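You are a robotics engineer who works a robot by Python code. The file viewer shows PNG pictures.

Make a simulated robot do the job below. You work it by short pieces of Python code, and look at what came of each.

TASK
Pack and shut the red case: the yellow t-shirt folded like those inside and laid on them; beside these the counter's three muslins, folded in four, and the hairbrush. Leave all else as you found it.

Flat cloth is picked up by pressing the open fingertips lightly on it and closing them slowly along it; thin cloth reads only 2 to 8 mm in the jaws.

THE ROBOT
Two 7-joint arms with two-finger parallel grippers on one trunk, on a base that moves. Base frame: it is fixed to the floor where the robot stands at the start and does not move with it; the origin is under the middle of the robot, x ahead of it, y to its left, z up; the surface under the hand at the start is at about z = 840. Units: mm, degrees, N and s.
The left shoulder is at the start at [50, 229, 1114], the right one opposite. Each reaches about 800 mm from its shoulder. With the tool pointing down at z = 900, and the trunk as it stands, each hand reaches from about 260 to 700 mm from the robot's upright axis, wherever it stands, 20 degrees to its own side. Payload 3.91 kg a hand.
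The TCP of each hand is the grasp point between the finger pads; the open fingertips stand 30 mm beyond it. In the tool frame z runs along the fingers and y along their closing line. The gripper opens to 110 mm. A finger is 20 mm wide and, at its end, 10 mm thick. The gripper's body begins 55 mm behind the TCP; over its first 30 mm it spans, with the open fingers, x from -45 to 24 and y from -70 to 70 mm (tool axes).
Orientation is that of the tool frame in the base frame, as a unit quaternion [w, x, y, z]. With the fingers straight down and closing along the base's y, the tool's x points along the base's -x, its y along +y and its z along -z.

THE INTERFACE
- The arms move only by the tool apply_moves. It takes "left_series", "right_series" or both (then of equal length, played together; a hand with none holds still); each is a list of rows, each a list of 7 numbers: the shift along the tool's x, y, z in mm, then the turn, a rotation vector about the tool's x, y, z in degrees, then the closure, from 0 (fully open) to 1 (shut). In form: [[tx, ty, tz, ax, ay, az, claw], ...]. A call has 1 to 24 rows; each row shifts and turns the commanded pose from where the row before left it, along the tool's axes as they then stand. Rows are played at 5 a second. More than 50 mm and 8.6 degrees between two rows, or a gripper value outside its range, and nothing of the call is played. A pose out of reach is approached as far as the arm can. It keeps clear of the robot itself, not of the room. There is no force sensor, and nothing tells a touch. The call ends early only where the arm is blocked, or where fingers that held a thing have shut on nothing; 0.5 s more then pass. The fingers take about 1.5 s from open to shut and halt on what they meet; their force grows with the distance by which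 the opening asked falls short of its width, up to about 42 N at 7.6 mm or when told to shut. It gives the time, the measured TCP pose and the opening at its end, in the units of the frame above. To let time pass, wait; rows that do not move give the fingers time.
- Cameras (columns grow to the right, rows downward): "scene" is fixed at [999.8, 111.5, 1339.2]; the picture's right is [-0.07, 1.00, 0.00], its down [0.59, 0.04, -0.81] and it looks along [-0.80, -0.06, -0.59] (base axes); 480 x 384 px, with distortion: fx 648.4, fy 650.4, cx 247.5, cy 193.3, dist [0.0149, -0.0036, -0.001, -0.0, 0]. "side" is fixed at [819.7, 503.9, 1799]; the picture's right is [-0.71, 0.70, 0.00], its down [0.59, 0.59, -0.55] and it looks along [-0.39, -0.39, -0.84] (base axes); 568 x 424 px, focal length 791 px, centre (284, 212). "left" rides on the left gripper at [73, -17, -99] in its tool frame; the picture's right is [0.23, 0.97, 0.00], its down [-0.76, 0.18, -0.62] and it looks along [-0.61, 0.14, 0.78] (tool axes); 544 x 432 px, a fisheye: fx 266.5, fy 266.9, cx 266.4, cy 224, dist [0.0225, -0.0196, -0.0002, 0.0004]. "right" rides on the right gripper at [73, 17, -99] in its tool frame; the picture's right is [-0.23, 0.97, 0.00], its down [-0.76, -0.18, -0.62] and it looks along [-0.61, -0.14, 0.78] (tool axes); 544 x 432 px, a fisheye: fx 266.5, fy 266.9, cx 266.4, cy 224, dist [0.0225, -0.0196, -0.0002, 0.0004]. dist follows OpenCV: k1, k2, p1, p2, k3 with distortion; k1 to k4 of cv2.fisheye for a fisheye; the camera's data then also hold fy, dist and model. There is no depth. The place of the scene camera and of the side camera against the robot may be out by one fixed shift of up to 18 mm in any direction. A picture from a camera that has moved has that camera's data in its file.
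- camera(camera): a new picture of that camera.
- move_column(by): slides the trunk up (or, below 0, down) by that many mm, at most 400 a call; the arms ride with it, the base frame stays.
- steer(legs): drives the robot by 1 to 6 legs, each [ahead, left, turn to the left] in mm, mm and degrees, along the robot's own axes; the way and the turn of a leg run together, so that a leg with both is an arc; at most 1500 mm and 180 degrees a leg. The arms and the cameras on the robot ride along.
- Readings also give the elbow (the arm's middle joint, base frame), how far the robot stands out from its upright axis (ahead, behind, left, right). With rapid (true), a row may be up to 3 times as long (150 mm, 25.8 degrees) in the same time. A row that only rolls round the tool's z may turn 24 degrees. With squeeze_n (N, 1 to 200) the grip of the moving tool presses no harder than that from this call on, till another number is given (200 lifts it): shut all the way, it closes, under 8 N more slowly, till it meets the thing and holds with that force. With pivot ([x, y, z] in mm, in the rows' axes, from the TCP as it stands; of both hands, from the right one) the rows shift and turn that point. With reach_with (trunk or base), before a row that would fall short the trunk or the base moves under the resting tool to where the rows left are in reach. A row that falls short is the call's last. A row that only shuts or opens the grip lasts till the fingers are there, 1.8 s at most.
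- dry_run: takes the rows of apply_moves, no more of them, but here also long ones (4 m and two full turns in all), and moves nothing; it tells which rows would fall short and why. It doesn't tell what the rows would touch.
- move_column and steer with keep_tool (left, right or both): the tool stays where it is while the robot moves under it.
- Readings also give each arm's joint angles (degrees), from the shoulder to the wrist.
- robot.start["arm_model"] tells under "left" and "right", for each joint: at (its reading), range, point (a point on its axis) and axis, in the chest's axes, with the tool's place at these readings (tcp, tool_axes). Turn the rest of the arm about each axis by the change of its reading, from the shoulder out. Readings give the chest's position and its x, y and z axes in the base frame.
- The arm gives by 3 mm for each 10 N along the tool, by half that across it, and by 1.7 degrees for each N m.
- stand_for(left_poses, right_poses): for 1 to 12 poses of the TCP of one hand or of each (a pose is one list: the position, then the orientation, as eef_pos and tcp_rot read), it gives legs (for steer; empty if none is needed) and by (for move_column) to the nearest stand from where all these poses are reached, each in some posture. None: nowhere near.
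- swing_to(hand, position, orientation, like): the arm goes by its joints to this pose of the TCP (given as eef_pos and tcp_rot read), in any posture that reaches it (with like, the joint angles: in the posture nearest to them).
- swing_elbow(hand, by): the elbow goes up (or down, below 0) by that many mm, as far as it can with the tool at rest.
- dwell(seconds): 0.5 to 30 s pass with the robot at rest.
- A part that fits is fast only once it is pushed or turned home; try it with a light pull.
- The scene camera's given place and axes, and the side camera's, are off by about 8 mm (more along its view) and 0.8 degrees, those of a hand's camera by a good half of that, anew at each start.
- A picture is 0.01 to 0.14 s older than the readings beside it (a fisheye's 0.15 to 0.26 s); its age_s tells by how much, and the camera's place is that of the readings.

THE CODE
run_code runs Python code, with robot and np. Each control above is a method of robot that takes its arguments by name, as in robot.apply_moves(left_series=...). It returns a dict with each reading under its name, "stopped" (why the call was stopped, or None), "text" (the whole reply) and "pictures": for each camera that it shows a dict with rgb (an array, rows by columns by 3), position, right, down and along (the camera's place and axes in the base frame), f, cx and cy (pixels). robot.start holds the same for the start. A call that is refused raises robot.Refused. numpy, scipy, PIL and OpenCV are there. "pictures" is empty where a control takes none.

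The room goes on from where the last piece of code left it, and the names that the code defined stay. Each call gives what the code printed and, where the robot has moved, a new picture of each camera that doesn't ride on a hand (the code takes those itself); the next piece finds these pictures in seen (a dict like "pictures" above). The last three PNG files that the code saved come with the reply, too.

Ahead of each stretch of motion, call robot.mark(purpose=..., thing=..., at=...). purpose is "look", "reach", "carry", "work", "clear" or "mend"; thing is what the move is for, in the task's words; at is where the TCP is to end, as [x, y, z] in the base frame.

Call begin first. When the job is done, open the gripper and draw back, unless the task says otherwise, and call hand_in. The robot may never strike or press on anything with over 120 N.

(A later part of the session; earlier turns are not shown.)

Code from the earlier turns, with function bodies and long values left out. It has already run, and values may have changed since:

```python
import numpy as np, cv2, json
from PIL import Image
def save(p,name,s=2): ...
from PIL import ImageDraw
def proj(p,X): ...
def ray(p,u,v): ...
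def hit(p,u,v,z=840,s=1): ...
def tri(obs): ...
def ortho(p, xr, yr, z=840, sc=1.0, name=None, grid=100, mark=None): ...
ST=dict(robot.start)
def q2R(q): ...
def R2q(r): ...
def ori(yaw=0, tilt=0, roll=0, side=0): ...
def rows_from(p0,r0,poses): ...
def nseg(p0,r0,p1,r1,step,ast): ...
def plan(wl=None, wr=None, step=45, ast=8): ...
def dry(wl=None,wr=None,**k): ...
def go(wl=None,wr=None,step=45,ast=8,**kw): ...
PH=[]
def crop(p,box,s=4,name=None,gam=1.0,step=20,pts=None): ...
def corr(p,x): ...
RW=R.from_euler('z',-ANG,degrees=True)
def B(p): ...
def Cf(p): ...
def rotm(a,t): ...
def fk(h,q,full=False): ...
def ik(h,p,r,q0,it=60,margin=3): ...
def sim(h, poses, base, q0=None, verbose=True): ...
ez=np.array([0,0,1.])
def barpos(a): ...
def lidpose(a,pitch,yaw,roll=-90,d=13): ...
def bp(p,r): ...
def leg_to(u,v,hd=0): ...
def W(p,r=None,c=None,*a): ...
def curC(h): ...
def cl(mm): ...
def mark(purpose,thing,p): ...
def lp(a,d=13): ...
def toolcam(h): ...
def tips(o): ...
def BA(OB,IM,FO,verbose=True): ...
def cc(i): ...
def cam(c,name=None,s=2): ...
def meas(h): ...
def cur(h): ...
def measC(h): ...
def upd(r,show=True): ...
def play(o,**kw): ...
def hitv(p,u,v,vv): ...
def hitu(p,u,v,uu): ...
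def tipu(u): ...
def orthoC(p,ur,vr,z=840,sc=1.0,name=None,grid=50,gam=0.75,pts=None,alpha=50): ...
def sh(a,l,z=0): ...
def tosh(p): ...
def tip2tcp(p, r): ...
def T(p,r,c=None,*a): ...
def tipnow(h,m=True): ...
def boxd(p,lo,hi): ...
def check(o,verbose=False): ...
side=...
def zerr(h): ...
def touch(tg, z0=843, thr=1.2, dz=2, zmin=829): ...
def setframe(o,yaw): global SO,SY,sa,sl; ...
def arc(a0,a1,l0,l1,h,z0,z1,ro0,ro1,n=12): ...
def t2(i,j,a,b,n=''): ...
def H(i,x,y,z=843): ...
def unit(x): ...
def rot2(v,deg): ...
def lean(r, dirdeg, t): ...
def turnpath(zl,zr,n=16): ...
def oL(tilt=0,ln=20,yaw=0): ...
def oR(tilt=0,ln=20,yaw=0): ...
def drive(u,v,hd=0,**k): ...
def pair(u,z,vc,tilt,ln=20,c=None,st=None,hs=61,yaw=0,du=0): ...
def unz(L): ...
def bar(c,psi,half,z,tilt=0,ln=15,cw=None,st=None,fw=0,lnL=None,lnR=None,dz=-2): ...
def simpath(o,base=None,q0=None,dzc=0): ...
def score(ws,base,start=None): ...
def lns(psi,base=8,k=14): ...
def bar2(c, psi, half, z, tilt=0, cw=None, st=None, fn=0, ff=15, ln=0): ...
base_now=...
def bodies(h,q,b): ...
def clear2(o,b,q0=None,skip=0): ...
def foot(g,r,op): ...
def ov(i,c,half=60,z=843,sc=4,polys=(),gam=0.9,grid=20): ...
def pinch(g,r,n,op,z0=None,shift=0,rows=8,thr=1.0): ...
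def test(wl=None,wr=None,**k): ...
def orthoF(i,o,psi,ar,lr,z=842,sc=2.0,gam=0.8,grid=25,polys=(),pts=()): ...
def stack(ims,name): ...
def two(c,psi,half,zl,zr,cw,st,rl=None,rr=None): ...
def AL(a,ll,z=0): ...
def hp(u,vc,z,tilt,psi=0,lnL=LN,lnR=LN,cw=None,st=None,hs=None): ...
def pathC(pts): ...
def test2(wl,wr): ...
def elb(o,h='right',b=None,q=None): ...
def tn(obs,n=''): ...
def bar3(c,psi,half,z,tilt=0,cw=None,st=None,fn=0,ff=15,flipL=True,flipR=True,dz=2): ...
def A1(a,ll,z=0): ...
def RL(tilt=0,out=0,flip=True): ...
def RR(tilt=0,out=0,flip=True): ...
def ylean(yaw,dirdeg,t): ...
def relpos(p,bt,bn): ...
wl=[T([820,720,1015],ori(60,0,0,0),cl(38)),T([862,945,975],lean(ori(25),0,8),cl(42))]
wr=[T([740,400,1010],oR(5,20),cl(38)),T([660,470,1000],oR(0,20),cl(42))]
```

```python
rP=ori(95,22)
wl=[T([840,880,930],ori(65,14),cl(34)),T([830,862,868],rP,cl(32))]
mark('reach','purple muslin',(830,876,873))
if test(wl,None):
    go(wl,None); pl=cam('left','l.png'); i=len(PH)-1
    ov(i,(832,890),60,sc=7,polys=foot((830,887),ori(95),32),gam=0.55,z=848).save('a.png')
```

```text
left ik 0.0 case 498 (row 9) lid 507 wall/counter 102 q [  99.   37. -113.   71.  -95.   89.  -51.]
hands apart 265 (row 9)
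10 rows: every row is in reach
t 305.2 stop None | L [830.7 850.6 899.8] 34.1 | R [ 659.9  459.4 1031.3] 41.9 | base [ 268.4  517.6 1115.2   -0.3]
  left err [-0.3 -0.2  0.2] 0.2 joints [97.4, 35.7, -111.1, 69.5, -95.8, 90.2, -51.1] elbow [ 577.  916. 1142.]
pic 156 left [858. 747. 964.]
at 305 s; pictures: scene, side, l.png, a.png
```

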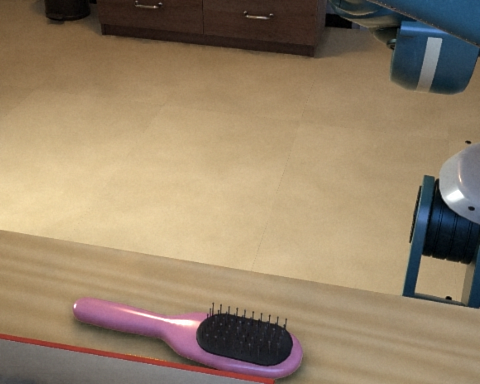

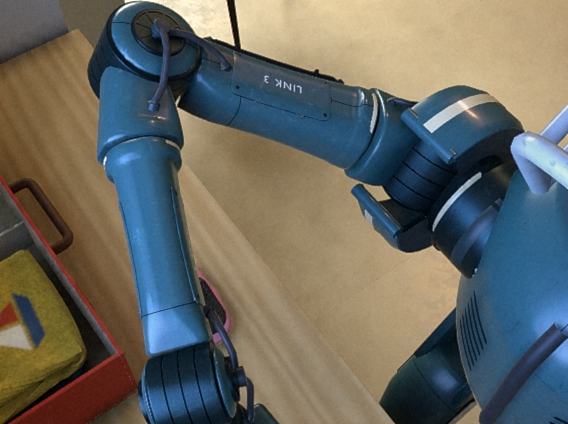

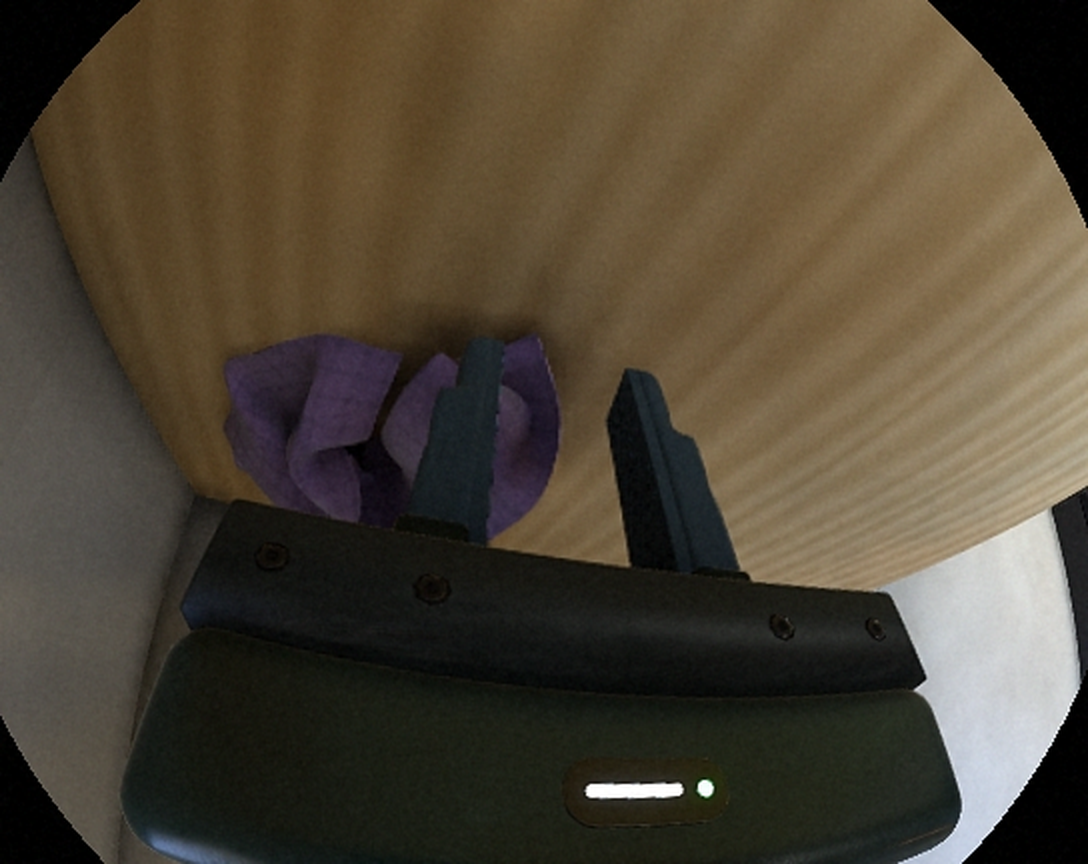

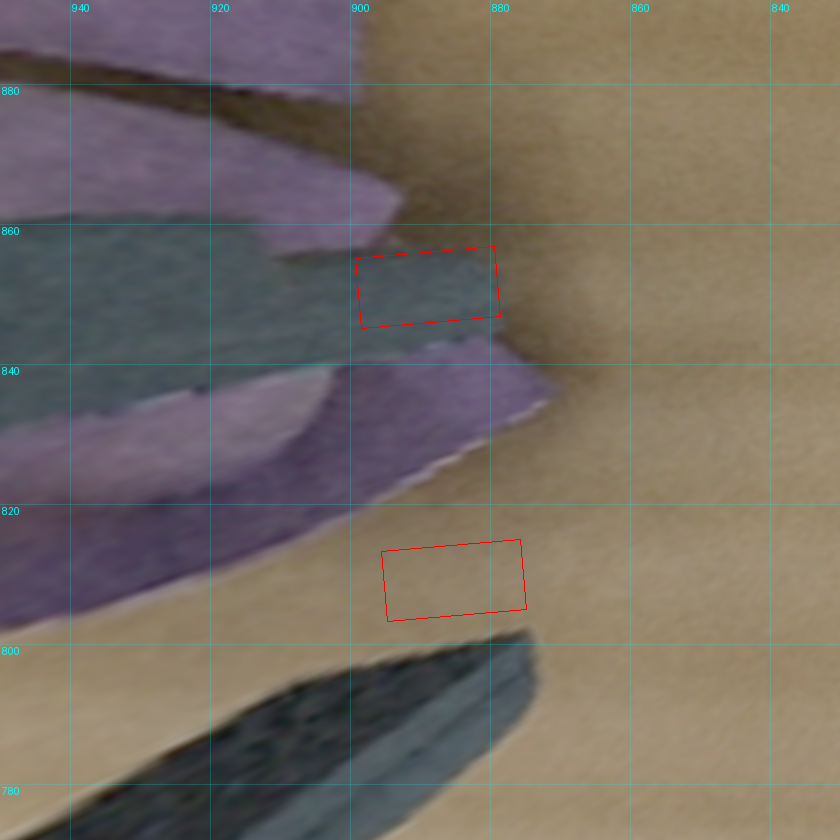

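```python
go([T([831,872,850],rP,cl(30),12),T([830,885,841.5],rP,cl(30),8),T([829,886,841],rP,1.0,-6)],None)
pl=cam('left','l.png')
```

```text
t 308.9 stop None | L [829.3 874.6 873. ] 1.6 | R [ 659.8  459.4 1031.4] 41.9 | base [ 268.4  517.6 1115.2   -0.3]
  left err [-0.6 -0.2  0.4] 0.1 joints [94.7, 37.6, -112.0, 68.3, -97.4, 86.7, -53.1] elbow [ 572.  925. 1129.]
pic 157 left [856. 771. 937.]
at 309 s; pictures: scene, side, l.png
```

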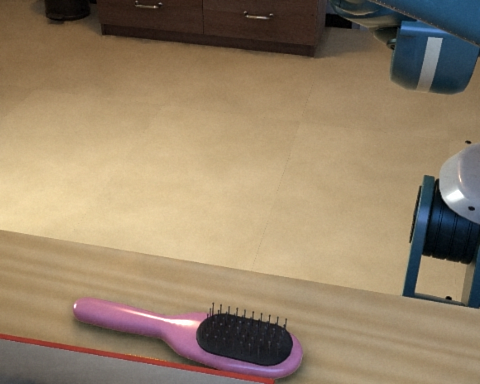

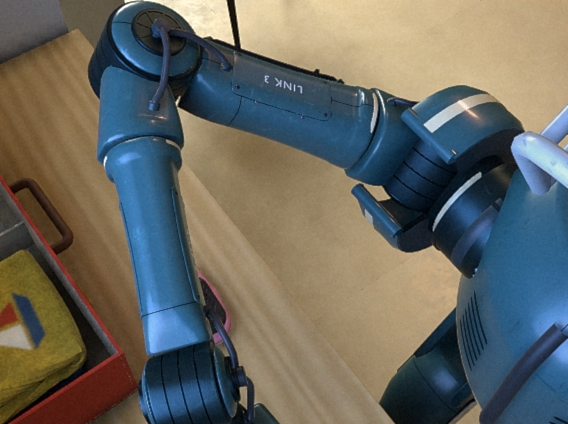

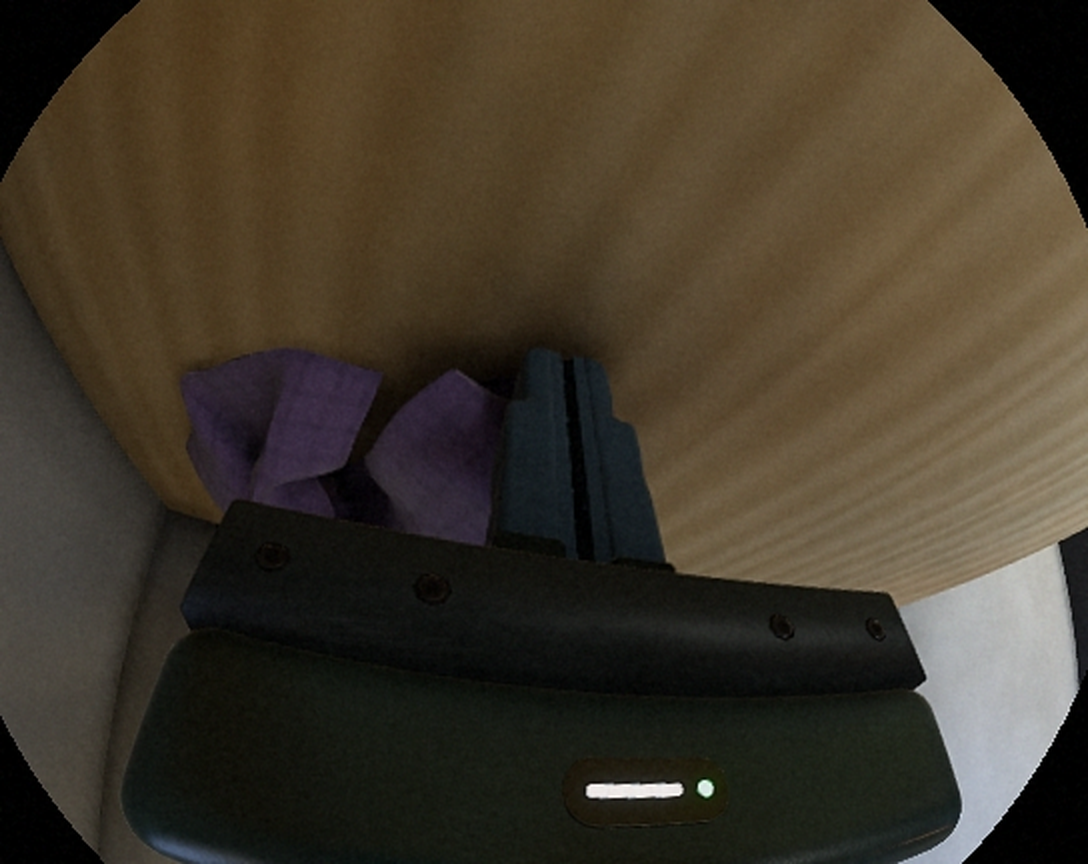

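```python
wl=[T([826,880,900],ori(95,20),1.0,20),T([810,870,1050],lean(ori(105,10),0,10),1.0,35),T([760,780,1200],lean(ori(130),0,20),1.0,40),T([710,650,1280],lean(ori(155),-10,27),1.0,40)]
wr=[T([660,460,1000],oR(0,20),cl(42)),T([665,440,1000],ori(-60,0,0,0),cl(42)),T([670,410,1000],lean(ori(-30),90,30),cl(42)),T([675,400,1000],lean(ori(0),90,50),cl(42))]
wr[1]=T([665,440,1000],lean(ori(-60),90,22),cl(42))
mark('work','purple muslin',Cf(wl[-1][0]))
print(clear2(plan(wl,wr),base_now()))
if test(wl,wr):
    go(wl,wr); pl=cam('left','l.png'); pr=cam('right','r.png')
```

```text
{'left': {'ik': np.float64(0.0), 'm': [30, 55, 35, 56, 67, 10, 117]}, 'right': {'ik': np.float64(0.2), 'm': [45, 58, 34, 27, 104, 50, 30]}, 'apart': 285}
left ik 0.0 case 521 (row 0) lid 468 wall/counter 95 q [139.  32. -87.  85. -69. 103.  33.]
right ik 0.2 case 81 (row 17) lid 237 wall/counter 169 q [  98.   65.  -94.  114.  -48.   56. -141.]
hands apart 285 (row 1)
18 rows: every row is in reach
t 313.0 stop None | L [ 696.5  652.2 1312.6] 1.6 | R [ 675.4  376.7 1027.2] 41.9 | base [ 268.3  517.5 1115.9   -0.3]
  left err [-0.  -0.1  0.3] 0.3 joints [139.5, 31.4, -87.9, 84.3, -68.7, 101.8, 33.0] elbow [ 494.  896. 1326.]
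  right err [ 0.4 -0.3  0.3] 0.4 joints [97.0, 64.6, -92.0, 112.9, -48.4, 57.5, -142.0] elbow [ 460.   22. 1134.]
pic 158 left [ 719.  646. 1434.]
pic 159 right [ 602.  313. 1104.]
at 315 s; pictures: scene, side, l.png, r.png
```

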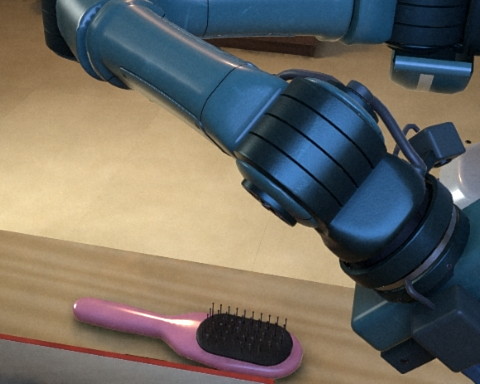

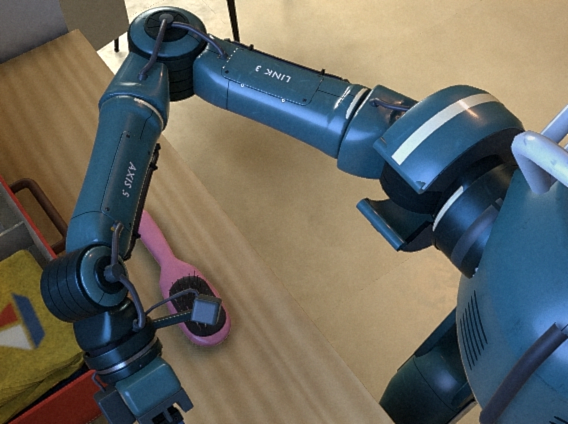

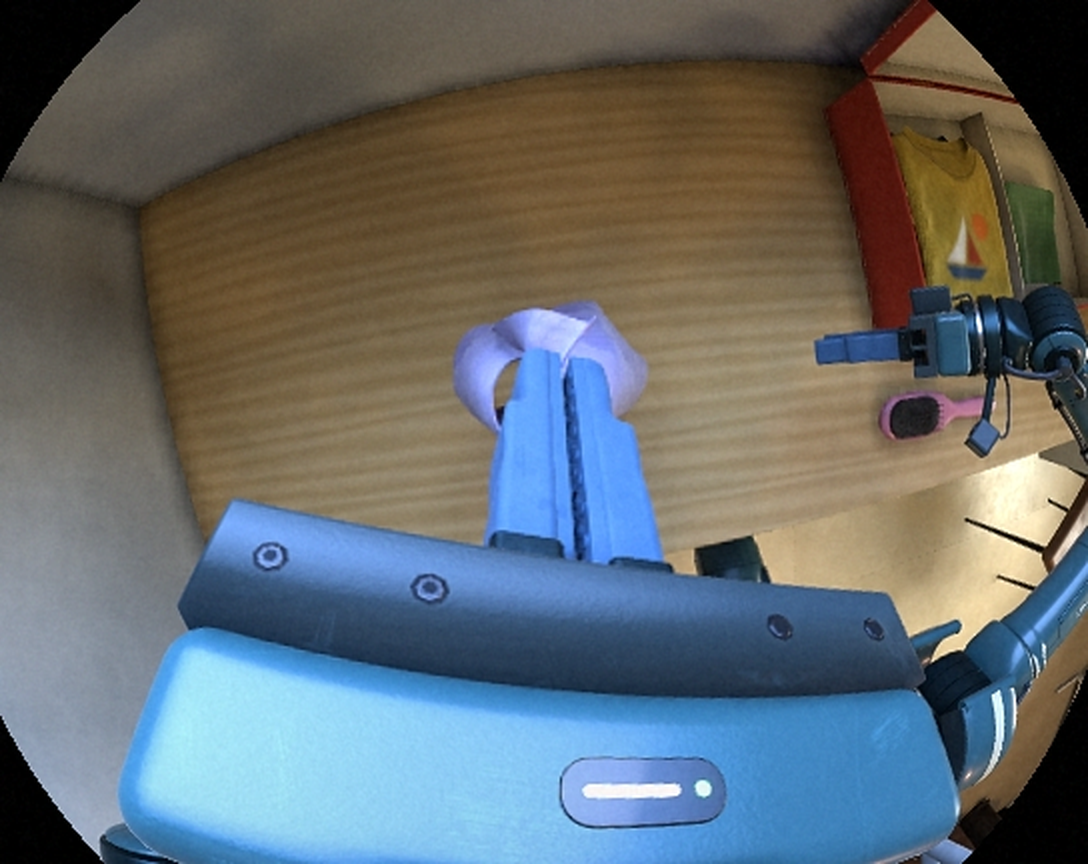

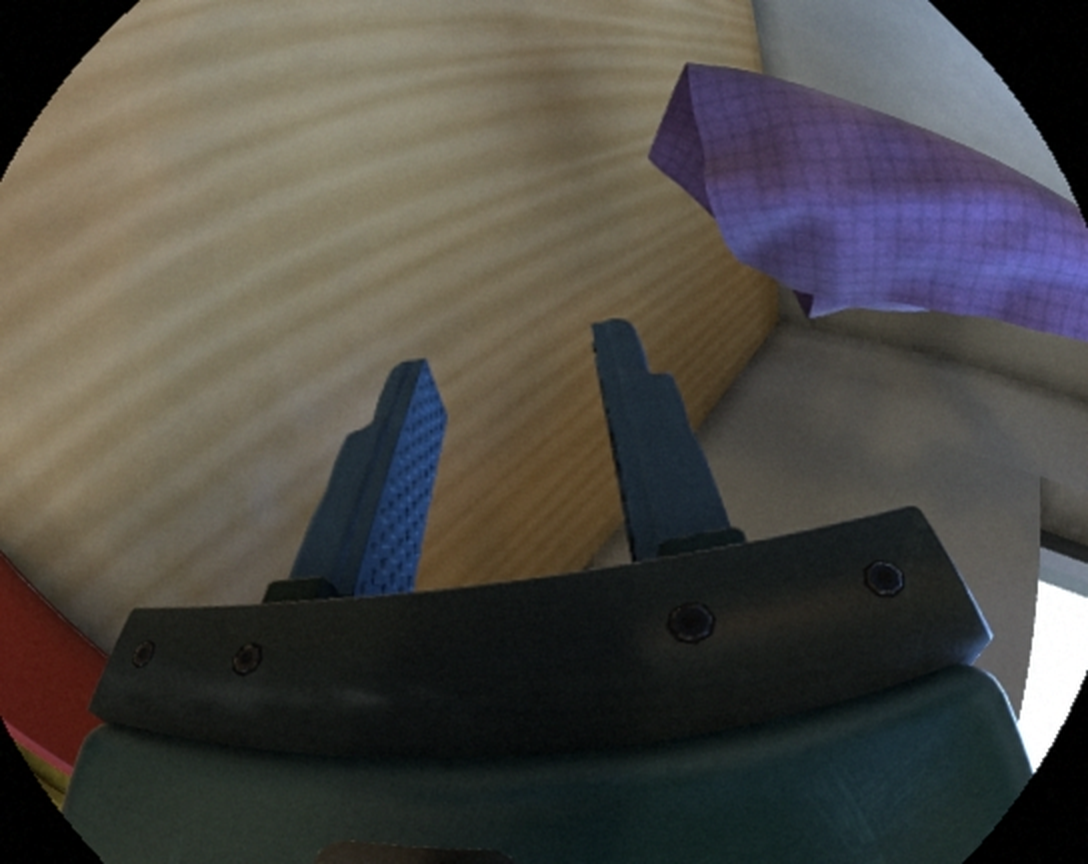

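```python
def sideview(i,c,dirdeg,wr_=(-120,120),zr=(840,1300),sc=2.2,gam=0.7):
    p=cc(i); e=rot2([0,-1,0],dirdeg); c=np.array([c[0],c[1],0.])
    Wd=int((wr_[1]-wr_[0])*sc);Hh=int((zr[1]-zr[0])*sc)
    X_,Z_=np.meshgrid(wr_[0]+np.arange(Wd)/sc,zr[1]-np.arange(Hh)/sc)
    X=c+X_[...,None]*e+Z_[...,None]*ez
    uv=proj(p,RW.apply(X.reshape(-1,3)).reshape(Hh,Wd,3)).astype(np.float32)
    a=((p['rgb']/255.)**gam*255).astype(np.uint8)
    im=Image.fromarray(cv2.remap(a,uv[...,0],uv[...,1],cv2.INTER_CUBIC)); d=ImageDraw.Draw(im,'RGBA')
    for z in range(int(np.ceil(zr[0]/50))*50,zr[1],50): v=(zr[1]-z)*sc; d.line([(0,v),(Wd,v)],fill=(0,255,255,50)); d.text((2,v),str(z),fill=(0,255,255,255))
    for x in range(int(np.ceil(wr_[0]/50))*50,wr_[1],50): u=(x-wr_[0])*sc; d.line([(u,0),(u,Hh)],fill=(0,255,255,50)); d.text((u+2,2),str(x),fill=(0,255,255,255))
    return im
sideview(159,(705,635),72,zr=(840,1200),sc=2.8).save('a.png')
crop(cc(158),(215,140,335,230),8,'b.png',gam=1.5)
orthoC(cc(158),(620,800),(560,740),z=1000,sc=4,gam=1.4,grid=20,name='c.png',pts=[tipnow('left')])
```

```text
at 315 s; pictures: a.png, b.png, c.png
```

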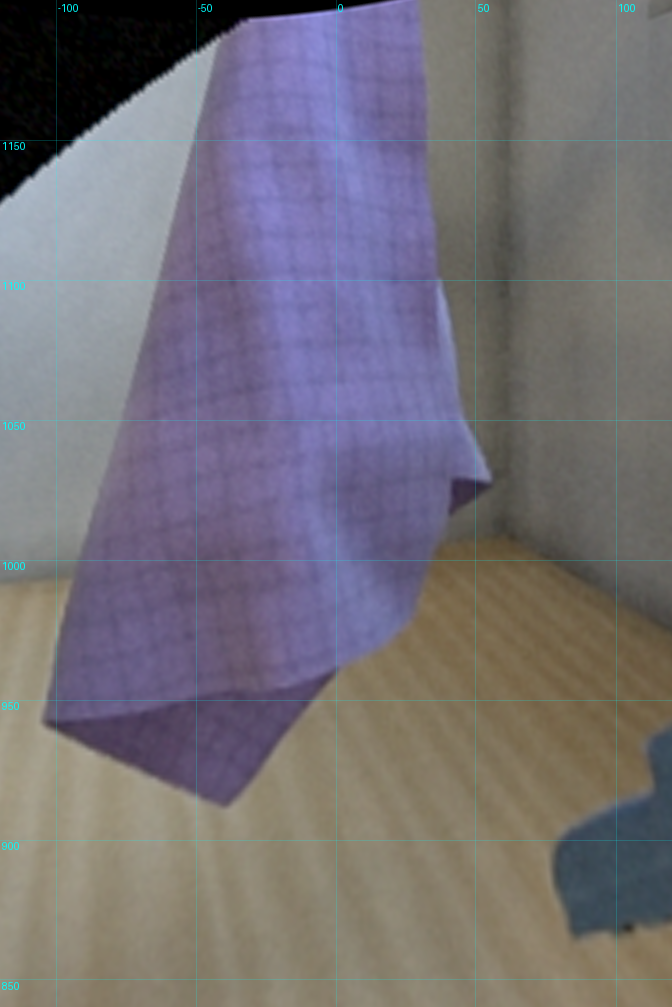

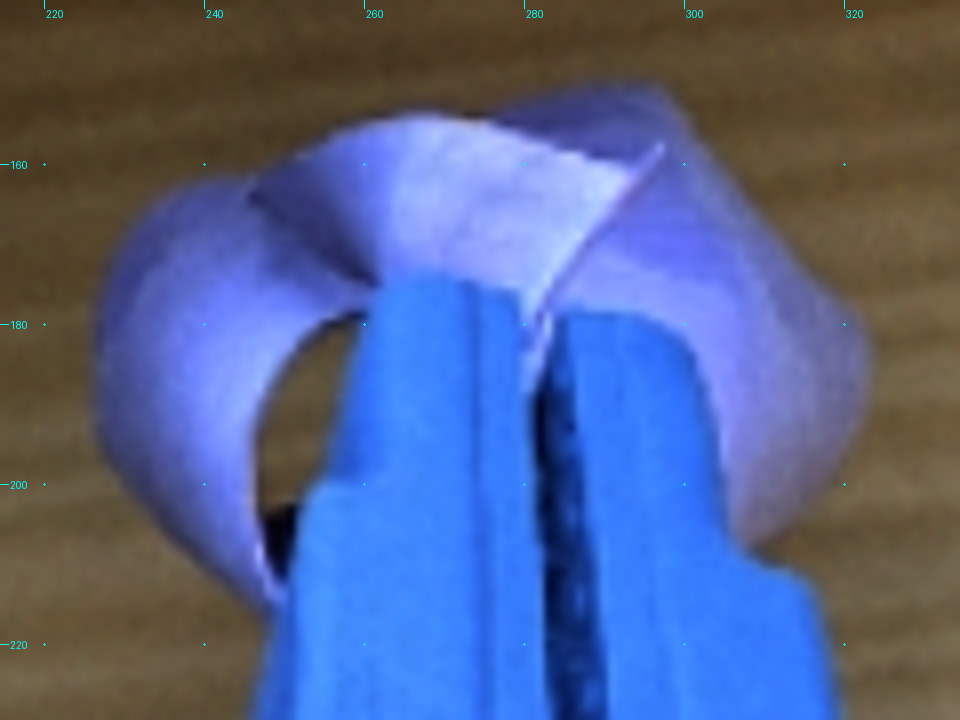

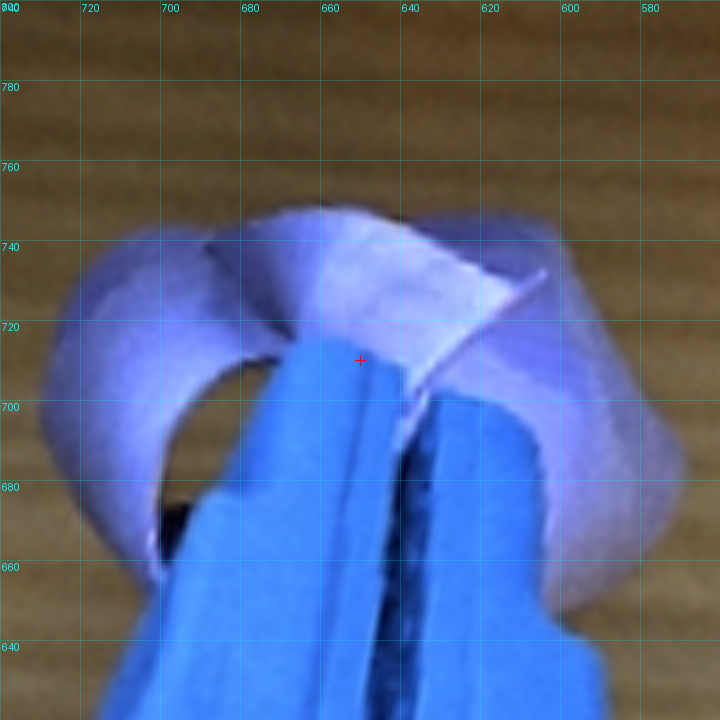

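```python
wl=[T([650,560,1275],lean(ori(205),-15,27),1.0,30),T([665,580,1225],lean(ori(210),-15,25),1.0,25),T([765,725,1050],lean(ori(210),-10,18),1.0,35),T([865,870,888],lean(ori(210),0,14),1.0,35)]
wr=[T([640,340,1005],lean(ori(-10),90,40),cl(42)),T([640,340,1005],lean(ori(-15),90,38),cl(42)),T([650,430,1000],lean(ori(-40),90,28),cl(42)),T([690,610,985],lean(ori(-60),90,14),cl(42))]
mark('work','purple muslin',Cf(wl[-1][0]))
print(clear2(plan(wl,wr),base_now()))
if test(wl,wr):
    go(wl,wr); pl=cam('left','l.png'); pr=cam('right','r.png'); i=len(PH)-2
    orthoC(cc(i+1),(560,900),(480,900),z=850,sc=2.5,gam=0.6,name='a.png')
```

```text
{'left': {'ik': np.float64(0.0), 'm': [22, 46, 31, 37, 79, 13, 70]}, 'right': {'ik': np.float64(0.2), 'front': 68, 'm': [55, 29, 44, 23, 98, 45, 33]}, 'apart': 177}
left ik 0.0 case 442 (row 13) lid 423 wall/counter 116 q [ 104.   49. -116.   75.  -83.   65.   55.]
right ik 0.2 case 68 (row 4) lid 243 wall/counter 171 q [ 114.    6. -103.   88.  -62.   68.  -44.]
hands apart 177 (row 22)
25 rows: every row is in reach
t 322.0 stop None | L [856.8 868.6 920.8] 1.6 | R [ 688.8  602.8 1017.4] 41.9 | base [ 268.4  517.5 1115.8   -0.3]
  left err [-0.9 -1.4  0.4] 0.4 joints [105.0, 47.7, -117.1, 74.7, -82.1, 64.8, 55.8] elbow [ 533.  968. 1164.]
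  right err [-1.2  0.1 -0. ] 0.3 joints [114.8, 6.9, -104.4, 87.5, -60.4, 67.5, -46.1] elbow [ 595.  275. 1241.]
pic 160 left [ 886.  921. 1030.]
pic 161 right [ 668.  649. 1131.]
at 322 s; pictures: scene, side, l.png, r.png, a.png
```

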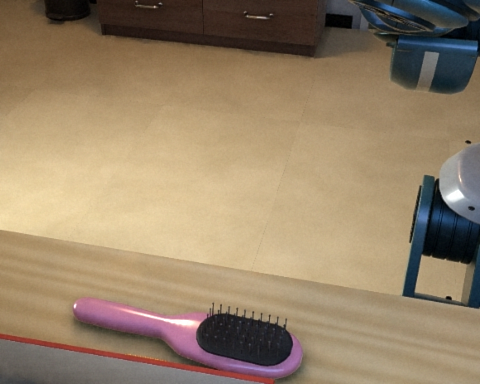

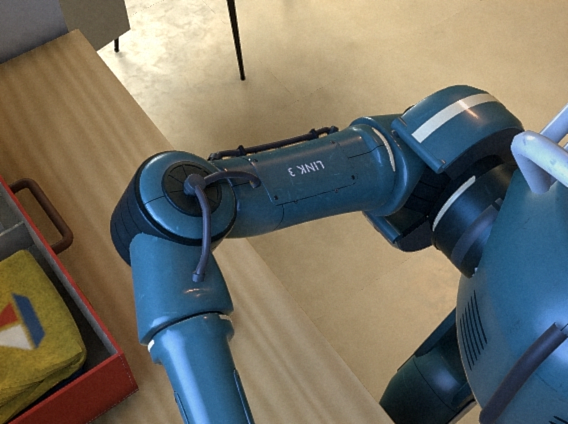

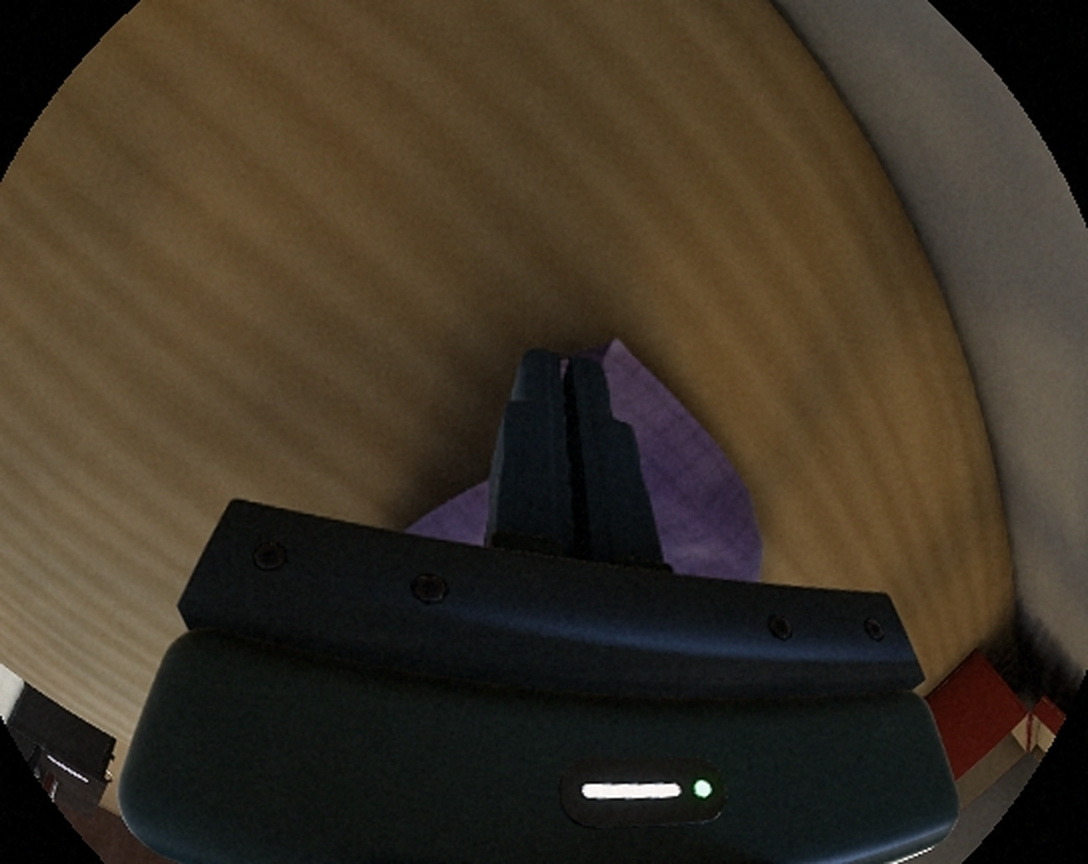

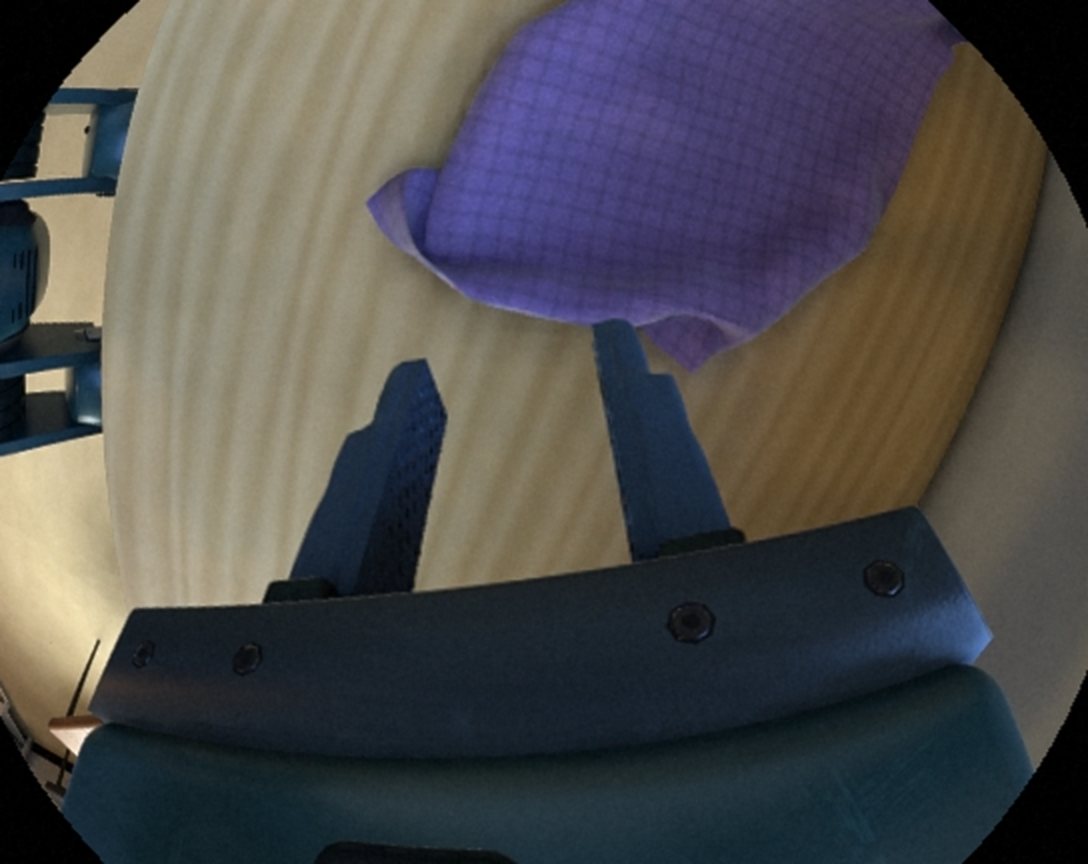

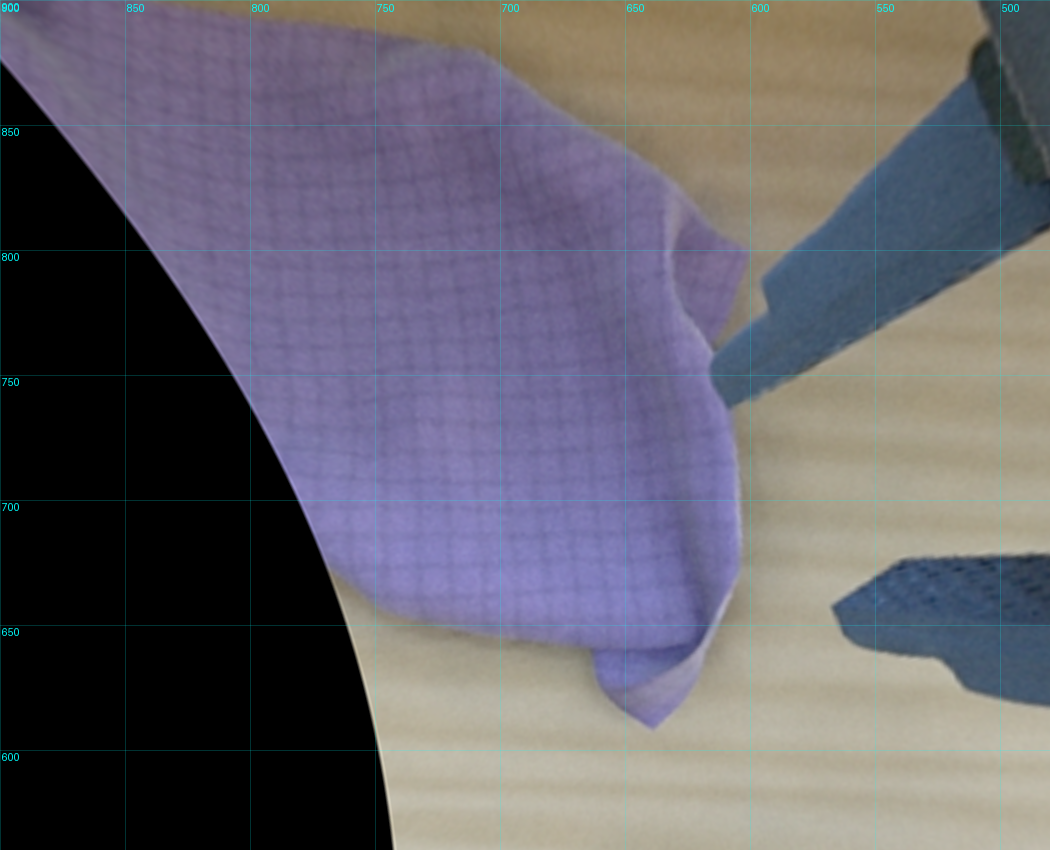

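```python
crop(cc(161),(300,105,450,200),7,'a.png',gam=0.6)
crop(cc(161),(170,65,270,165),9,'b.png',gam=0.6)
crop(cc(160),(190,150,400,300),5,'c.png',gam=0.55)
print(H(160,617,340,885).round(),H(160,617,340,870).round(),tipnow('left').round())
```

```text
[886. 861. 885.] [886. 854. 870.] [864. 869. 888.]
at 322 s; pictures: a.png, b.png, c.png
```

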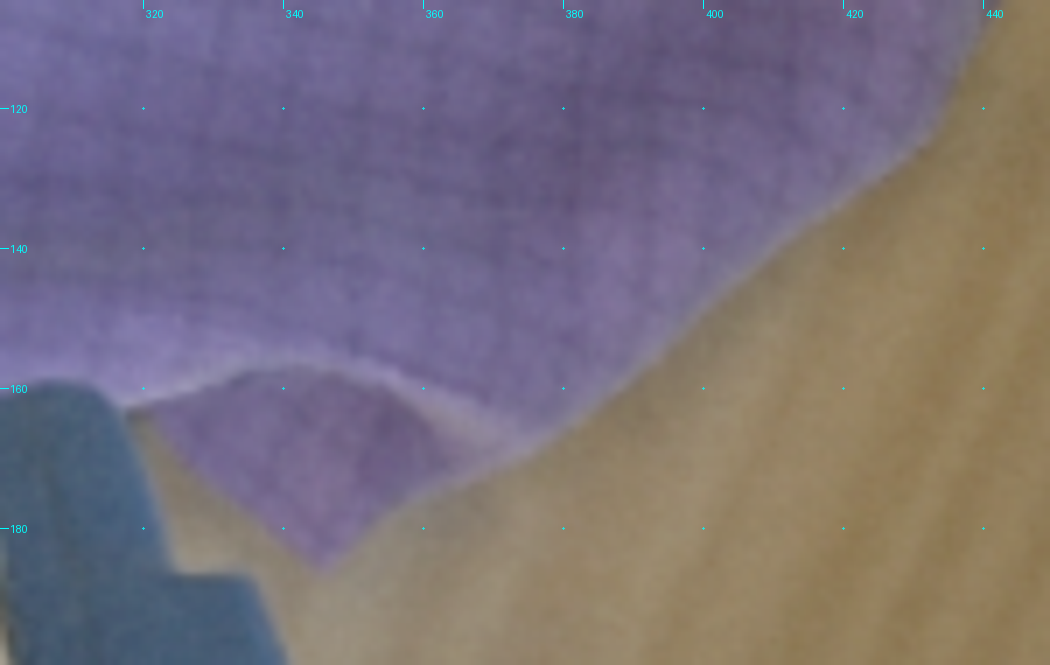

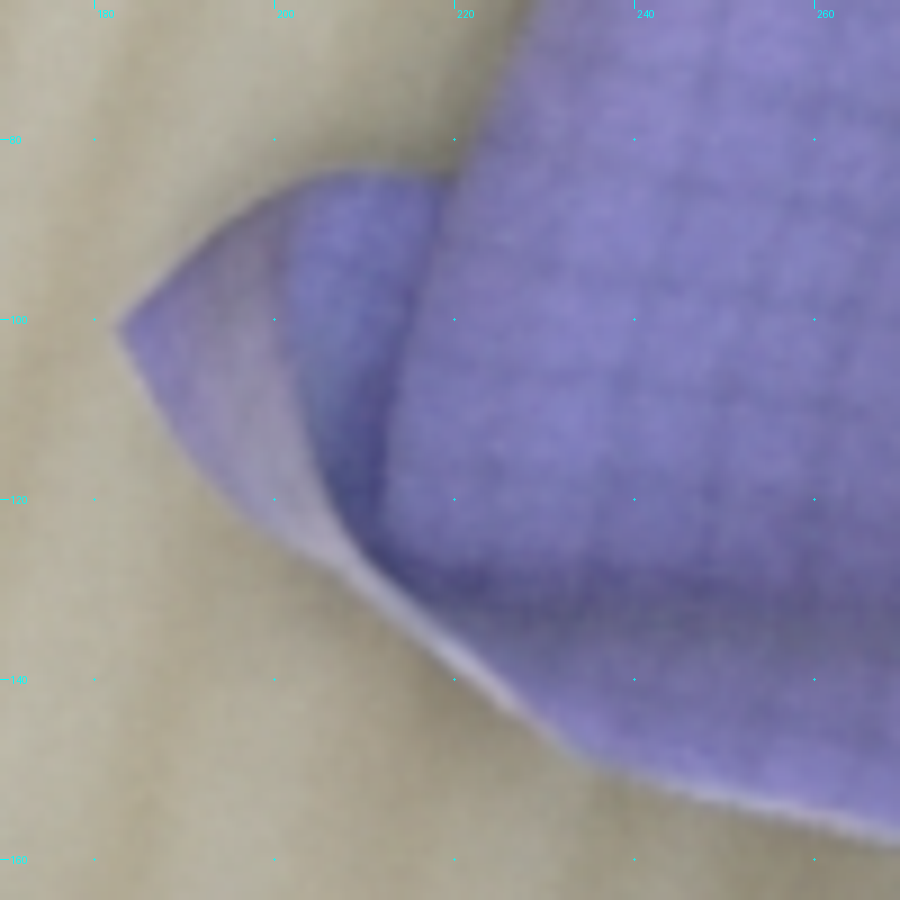

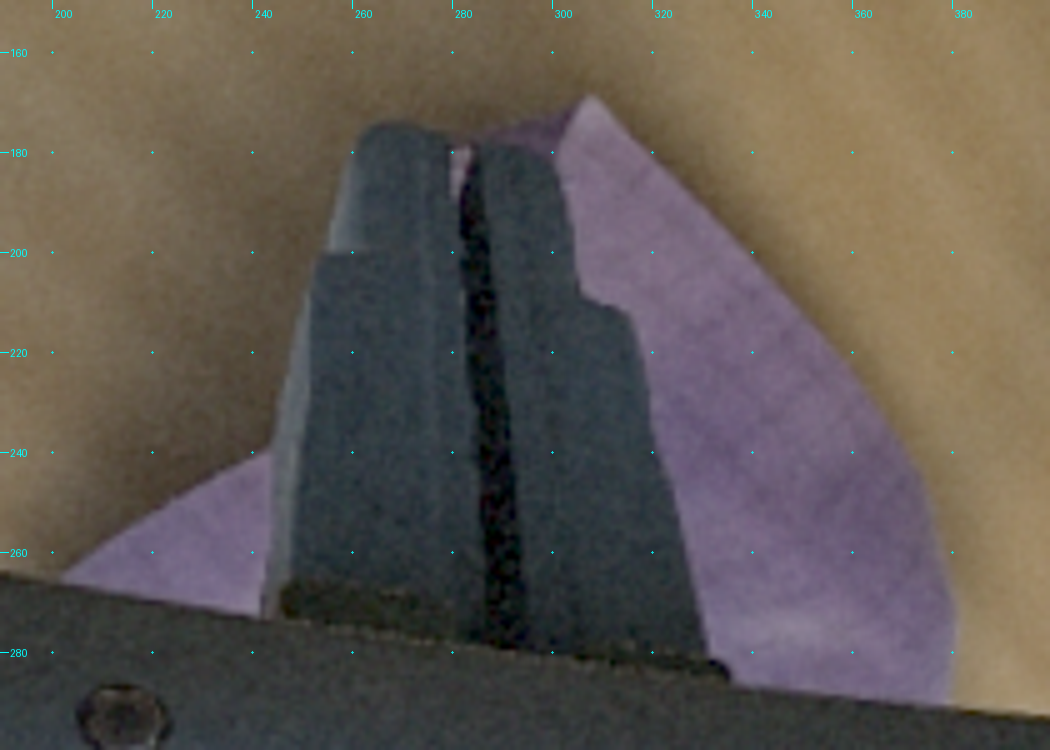

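```python
K1=np.array([800,602,0.]); yK=-17; eK=rot2([1,0,0],163); nK=rot2([1,0,0],73)
gK=K1+10*eK+(13+21)*nK; rK=lean(ori(yK,6),73,8)
wr=[T(gK+ez*900,rK,cl(42))]
mark('reach','purple muslin',gK+ez*873)
if test(None,wr):
    go(None,wr); pr=cam('right','r.png'); i=len(PH)-1
    ov(i,gK,70,sc=6,polys=foot(gK,ori(yK),42),gam=0.55,z=845).save('a.png')
```

```text
right ik 0.0 case 207 (row 5) lid 305 wall/counter 134 q [ 101.  -11. -109.   56.  -73.   70.  -99.]
hands apart 95 (row 5)
6 rows: every row is in reach
t 323.8 stop None | L [857.1 868.8 920.5] 1.6 | R [795.3 634.5 930.9] 41.9 | base [ 268.4  517.6 1115.8   -0.3]
  right err [-0.8  0.1 -1.1] 0.2 joints [100.5, -9.9, -108.4, 55.4, -74.1, 70.8, -100.4] elbow [ 610.  364. 1165.]
pic 162 right [ 717.  663. 1023.]
at 324 s; pictures: scene, side, r.png, a.png
```

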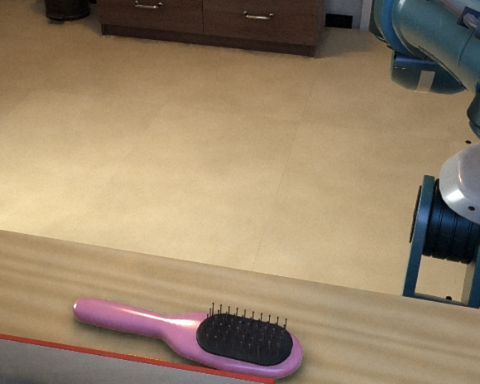

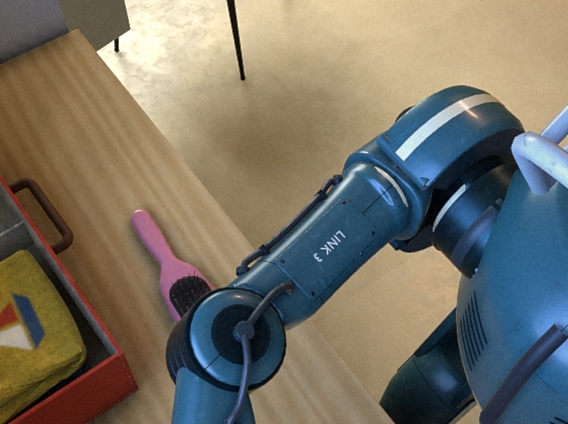

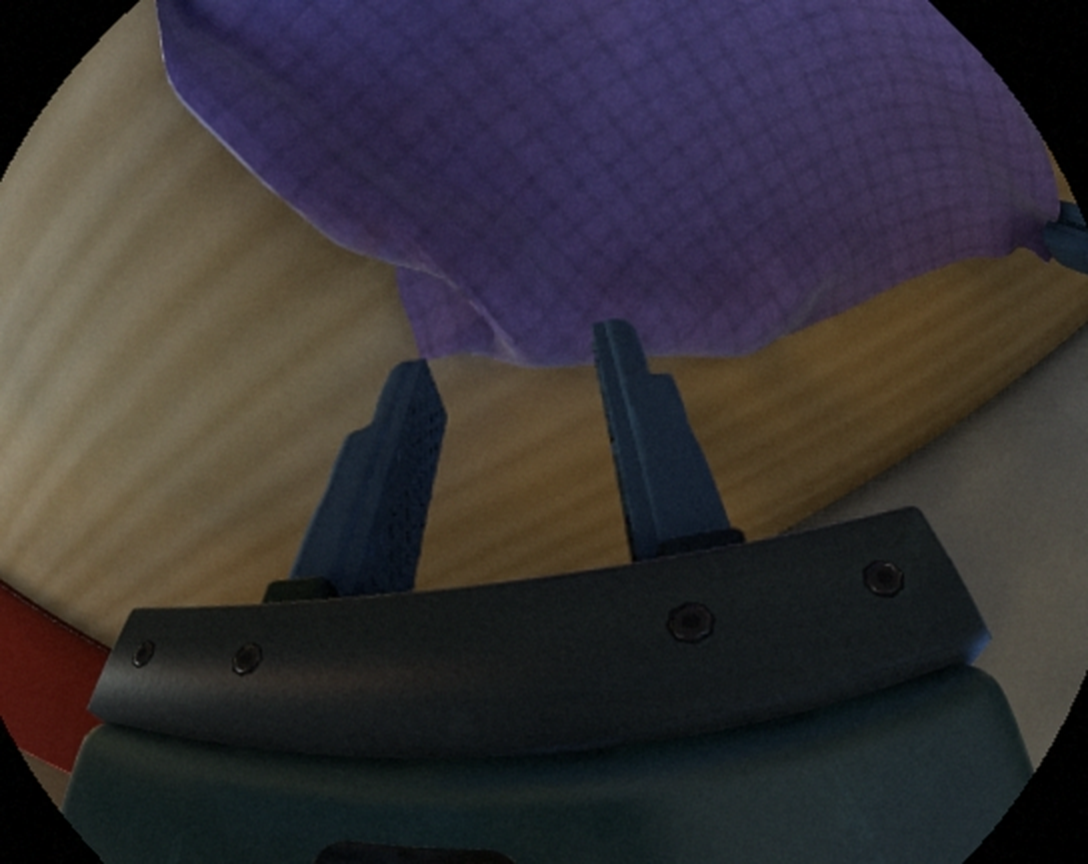

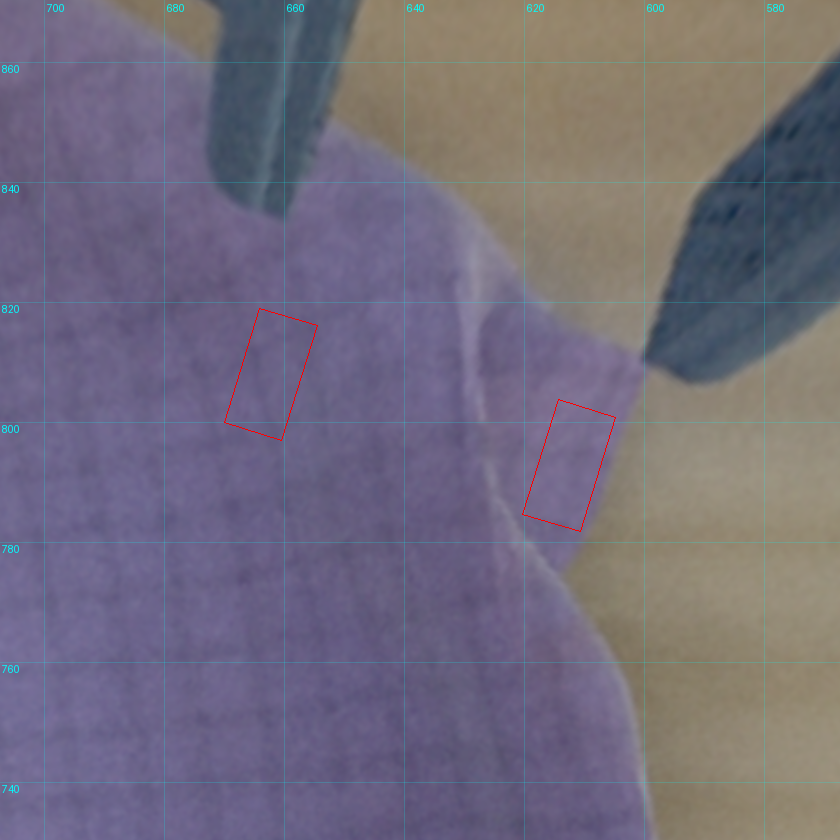

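```python
K=tn([(161,345,186),(162,213,180)],'K1'); tn([(161,373,169),(162,258,181)],'turn'); tn([(161,321,163.5),(162,198,133)],'hem crossing')
crop(cc(162),(180,115,290,200),9,'a.png',gam=0.55,step=10)
```

```text
K1 [807.  599.8 843.6] [4.8 4.8]
turn [818.4 630.9 863.7] [2.1 2.1]
hem crossing [773.4 612.4 834. ] [4.7 4.7]
at 324 s; pictures: a.png
```

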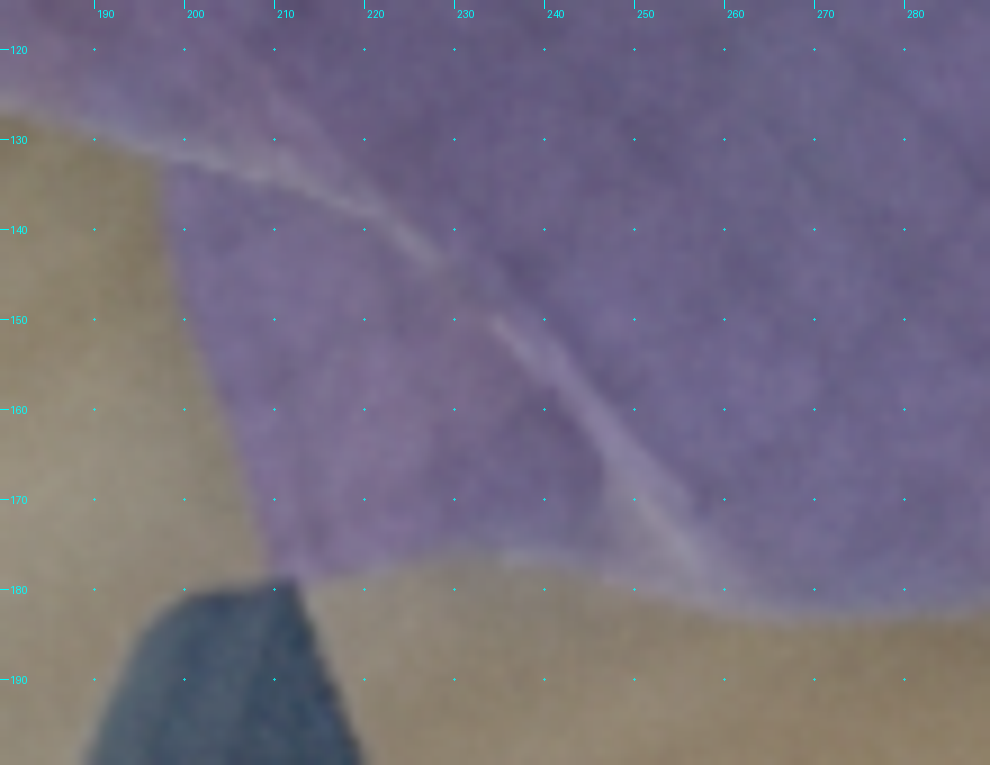

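```python
K1=np.array([811.5,599,0.]); yK=-22; eK=rot2([1,0,0],158); nK=rot2([1,0,0],68)
rK=lean(ori(yK),68,5); rK0=ori(yK)
g0=K1+11*eK+13*nK
go(None,[T(g0-6*nK+ez*872,rK,cl(14),20),T(g0-1*nK+ez*852,rK,cl(3),-3)])
z=touch({'right':(g0,rK,cl(3))},z0=842,thr=1.0)['right']
gK=K1+11*eK+(11.5+22)*nK
go(None,[T(gK+ez*(z+1.7),rK,cl(44),-7),T(gK+ez*(z-0.5),rK0,cl(44),-1)])
pr=cam('right','r.png'); i=len(PH)-1
ov(i,gK,70,sc=6,polys=foot(gK,ori(yK),44),gam=0.55,z=843).save('a.png')
```

```text
t 325.4 stop None | L [856.9 868.9 920.6] 1.6 | R [803.9 611.8 882.5] 2.9 | base [ 268.4  517.6 1115.8   -0.3]
  right err [-0.9  0.  -0.3] 0.1 joints [93.8, -10.3, -109.5, 47.6, -72.1, 73.2, -103.3] elbow [ 614.  366. 1129.]
right cmd 842 give 2.3 tip [805.2 614.9 844. ] | 
t 328.4 stop None | L [856.4 868.8 920.7] 1.6 | R [811.1 633.3 874. ] 43.9 | base [ 268.3  517.5 1114.8   -0.3]
  right err [-2.8 -0.8  2.5] 0.4 joints [84.9, -22.5, -93.2, 24.1, -90.7, 84.8, -111.8] elbow [ 590.  430. 1089.]
pic 163 right [749. 676. 973.]
at 329 s; pictures: scene, side, r.png, a.png
```

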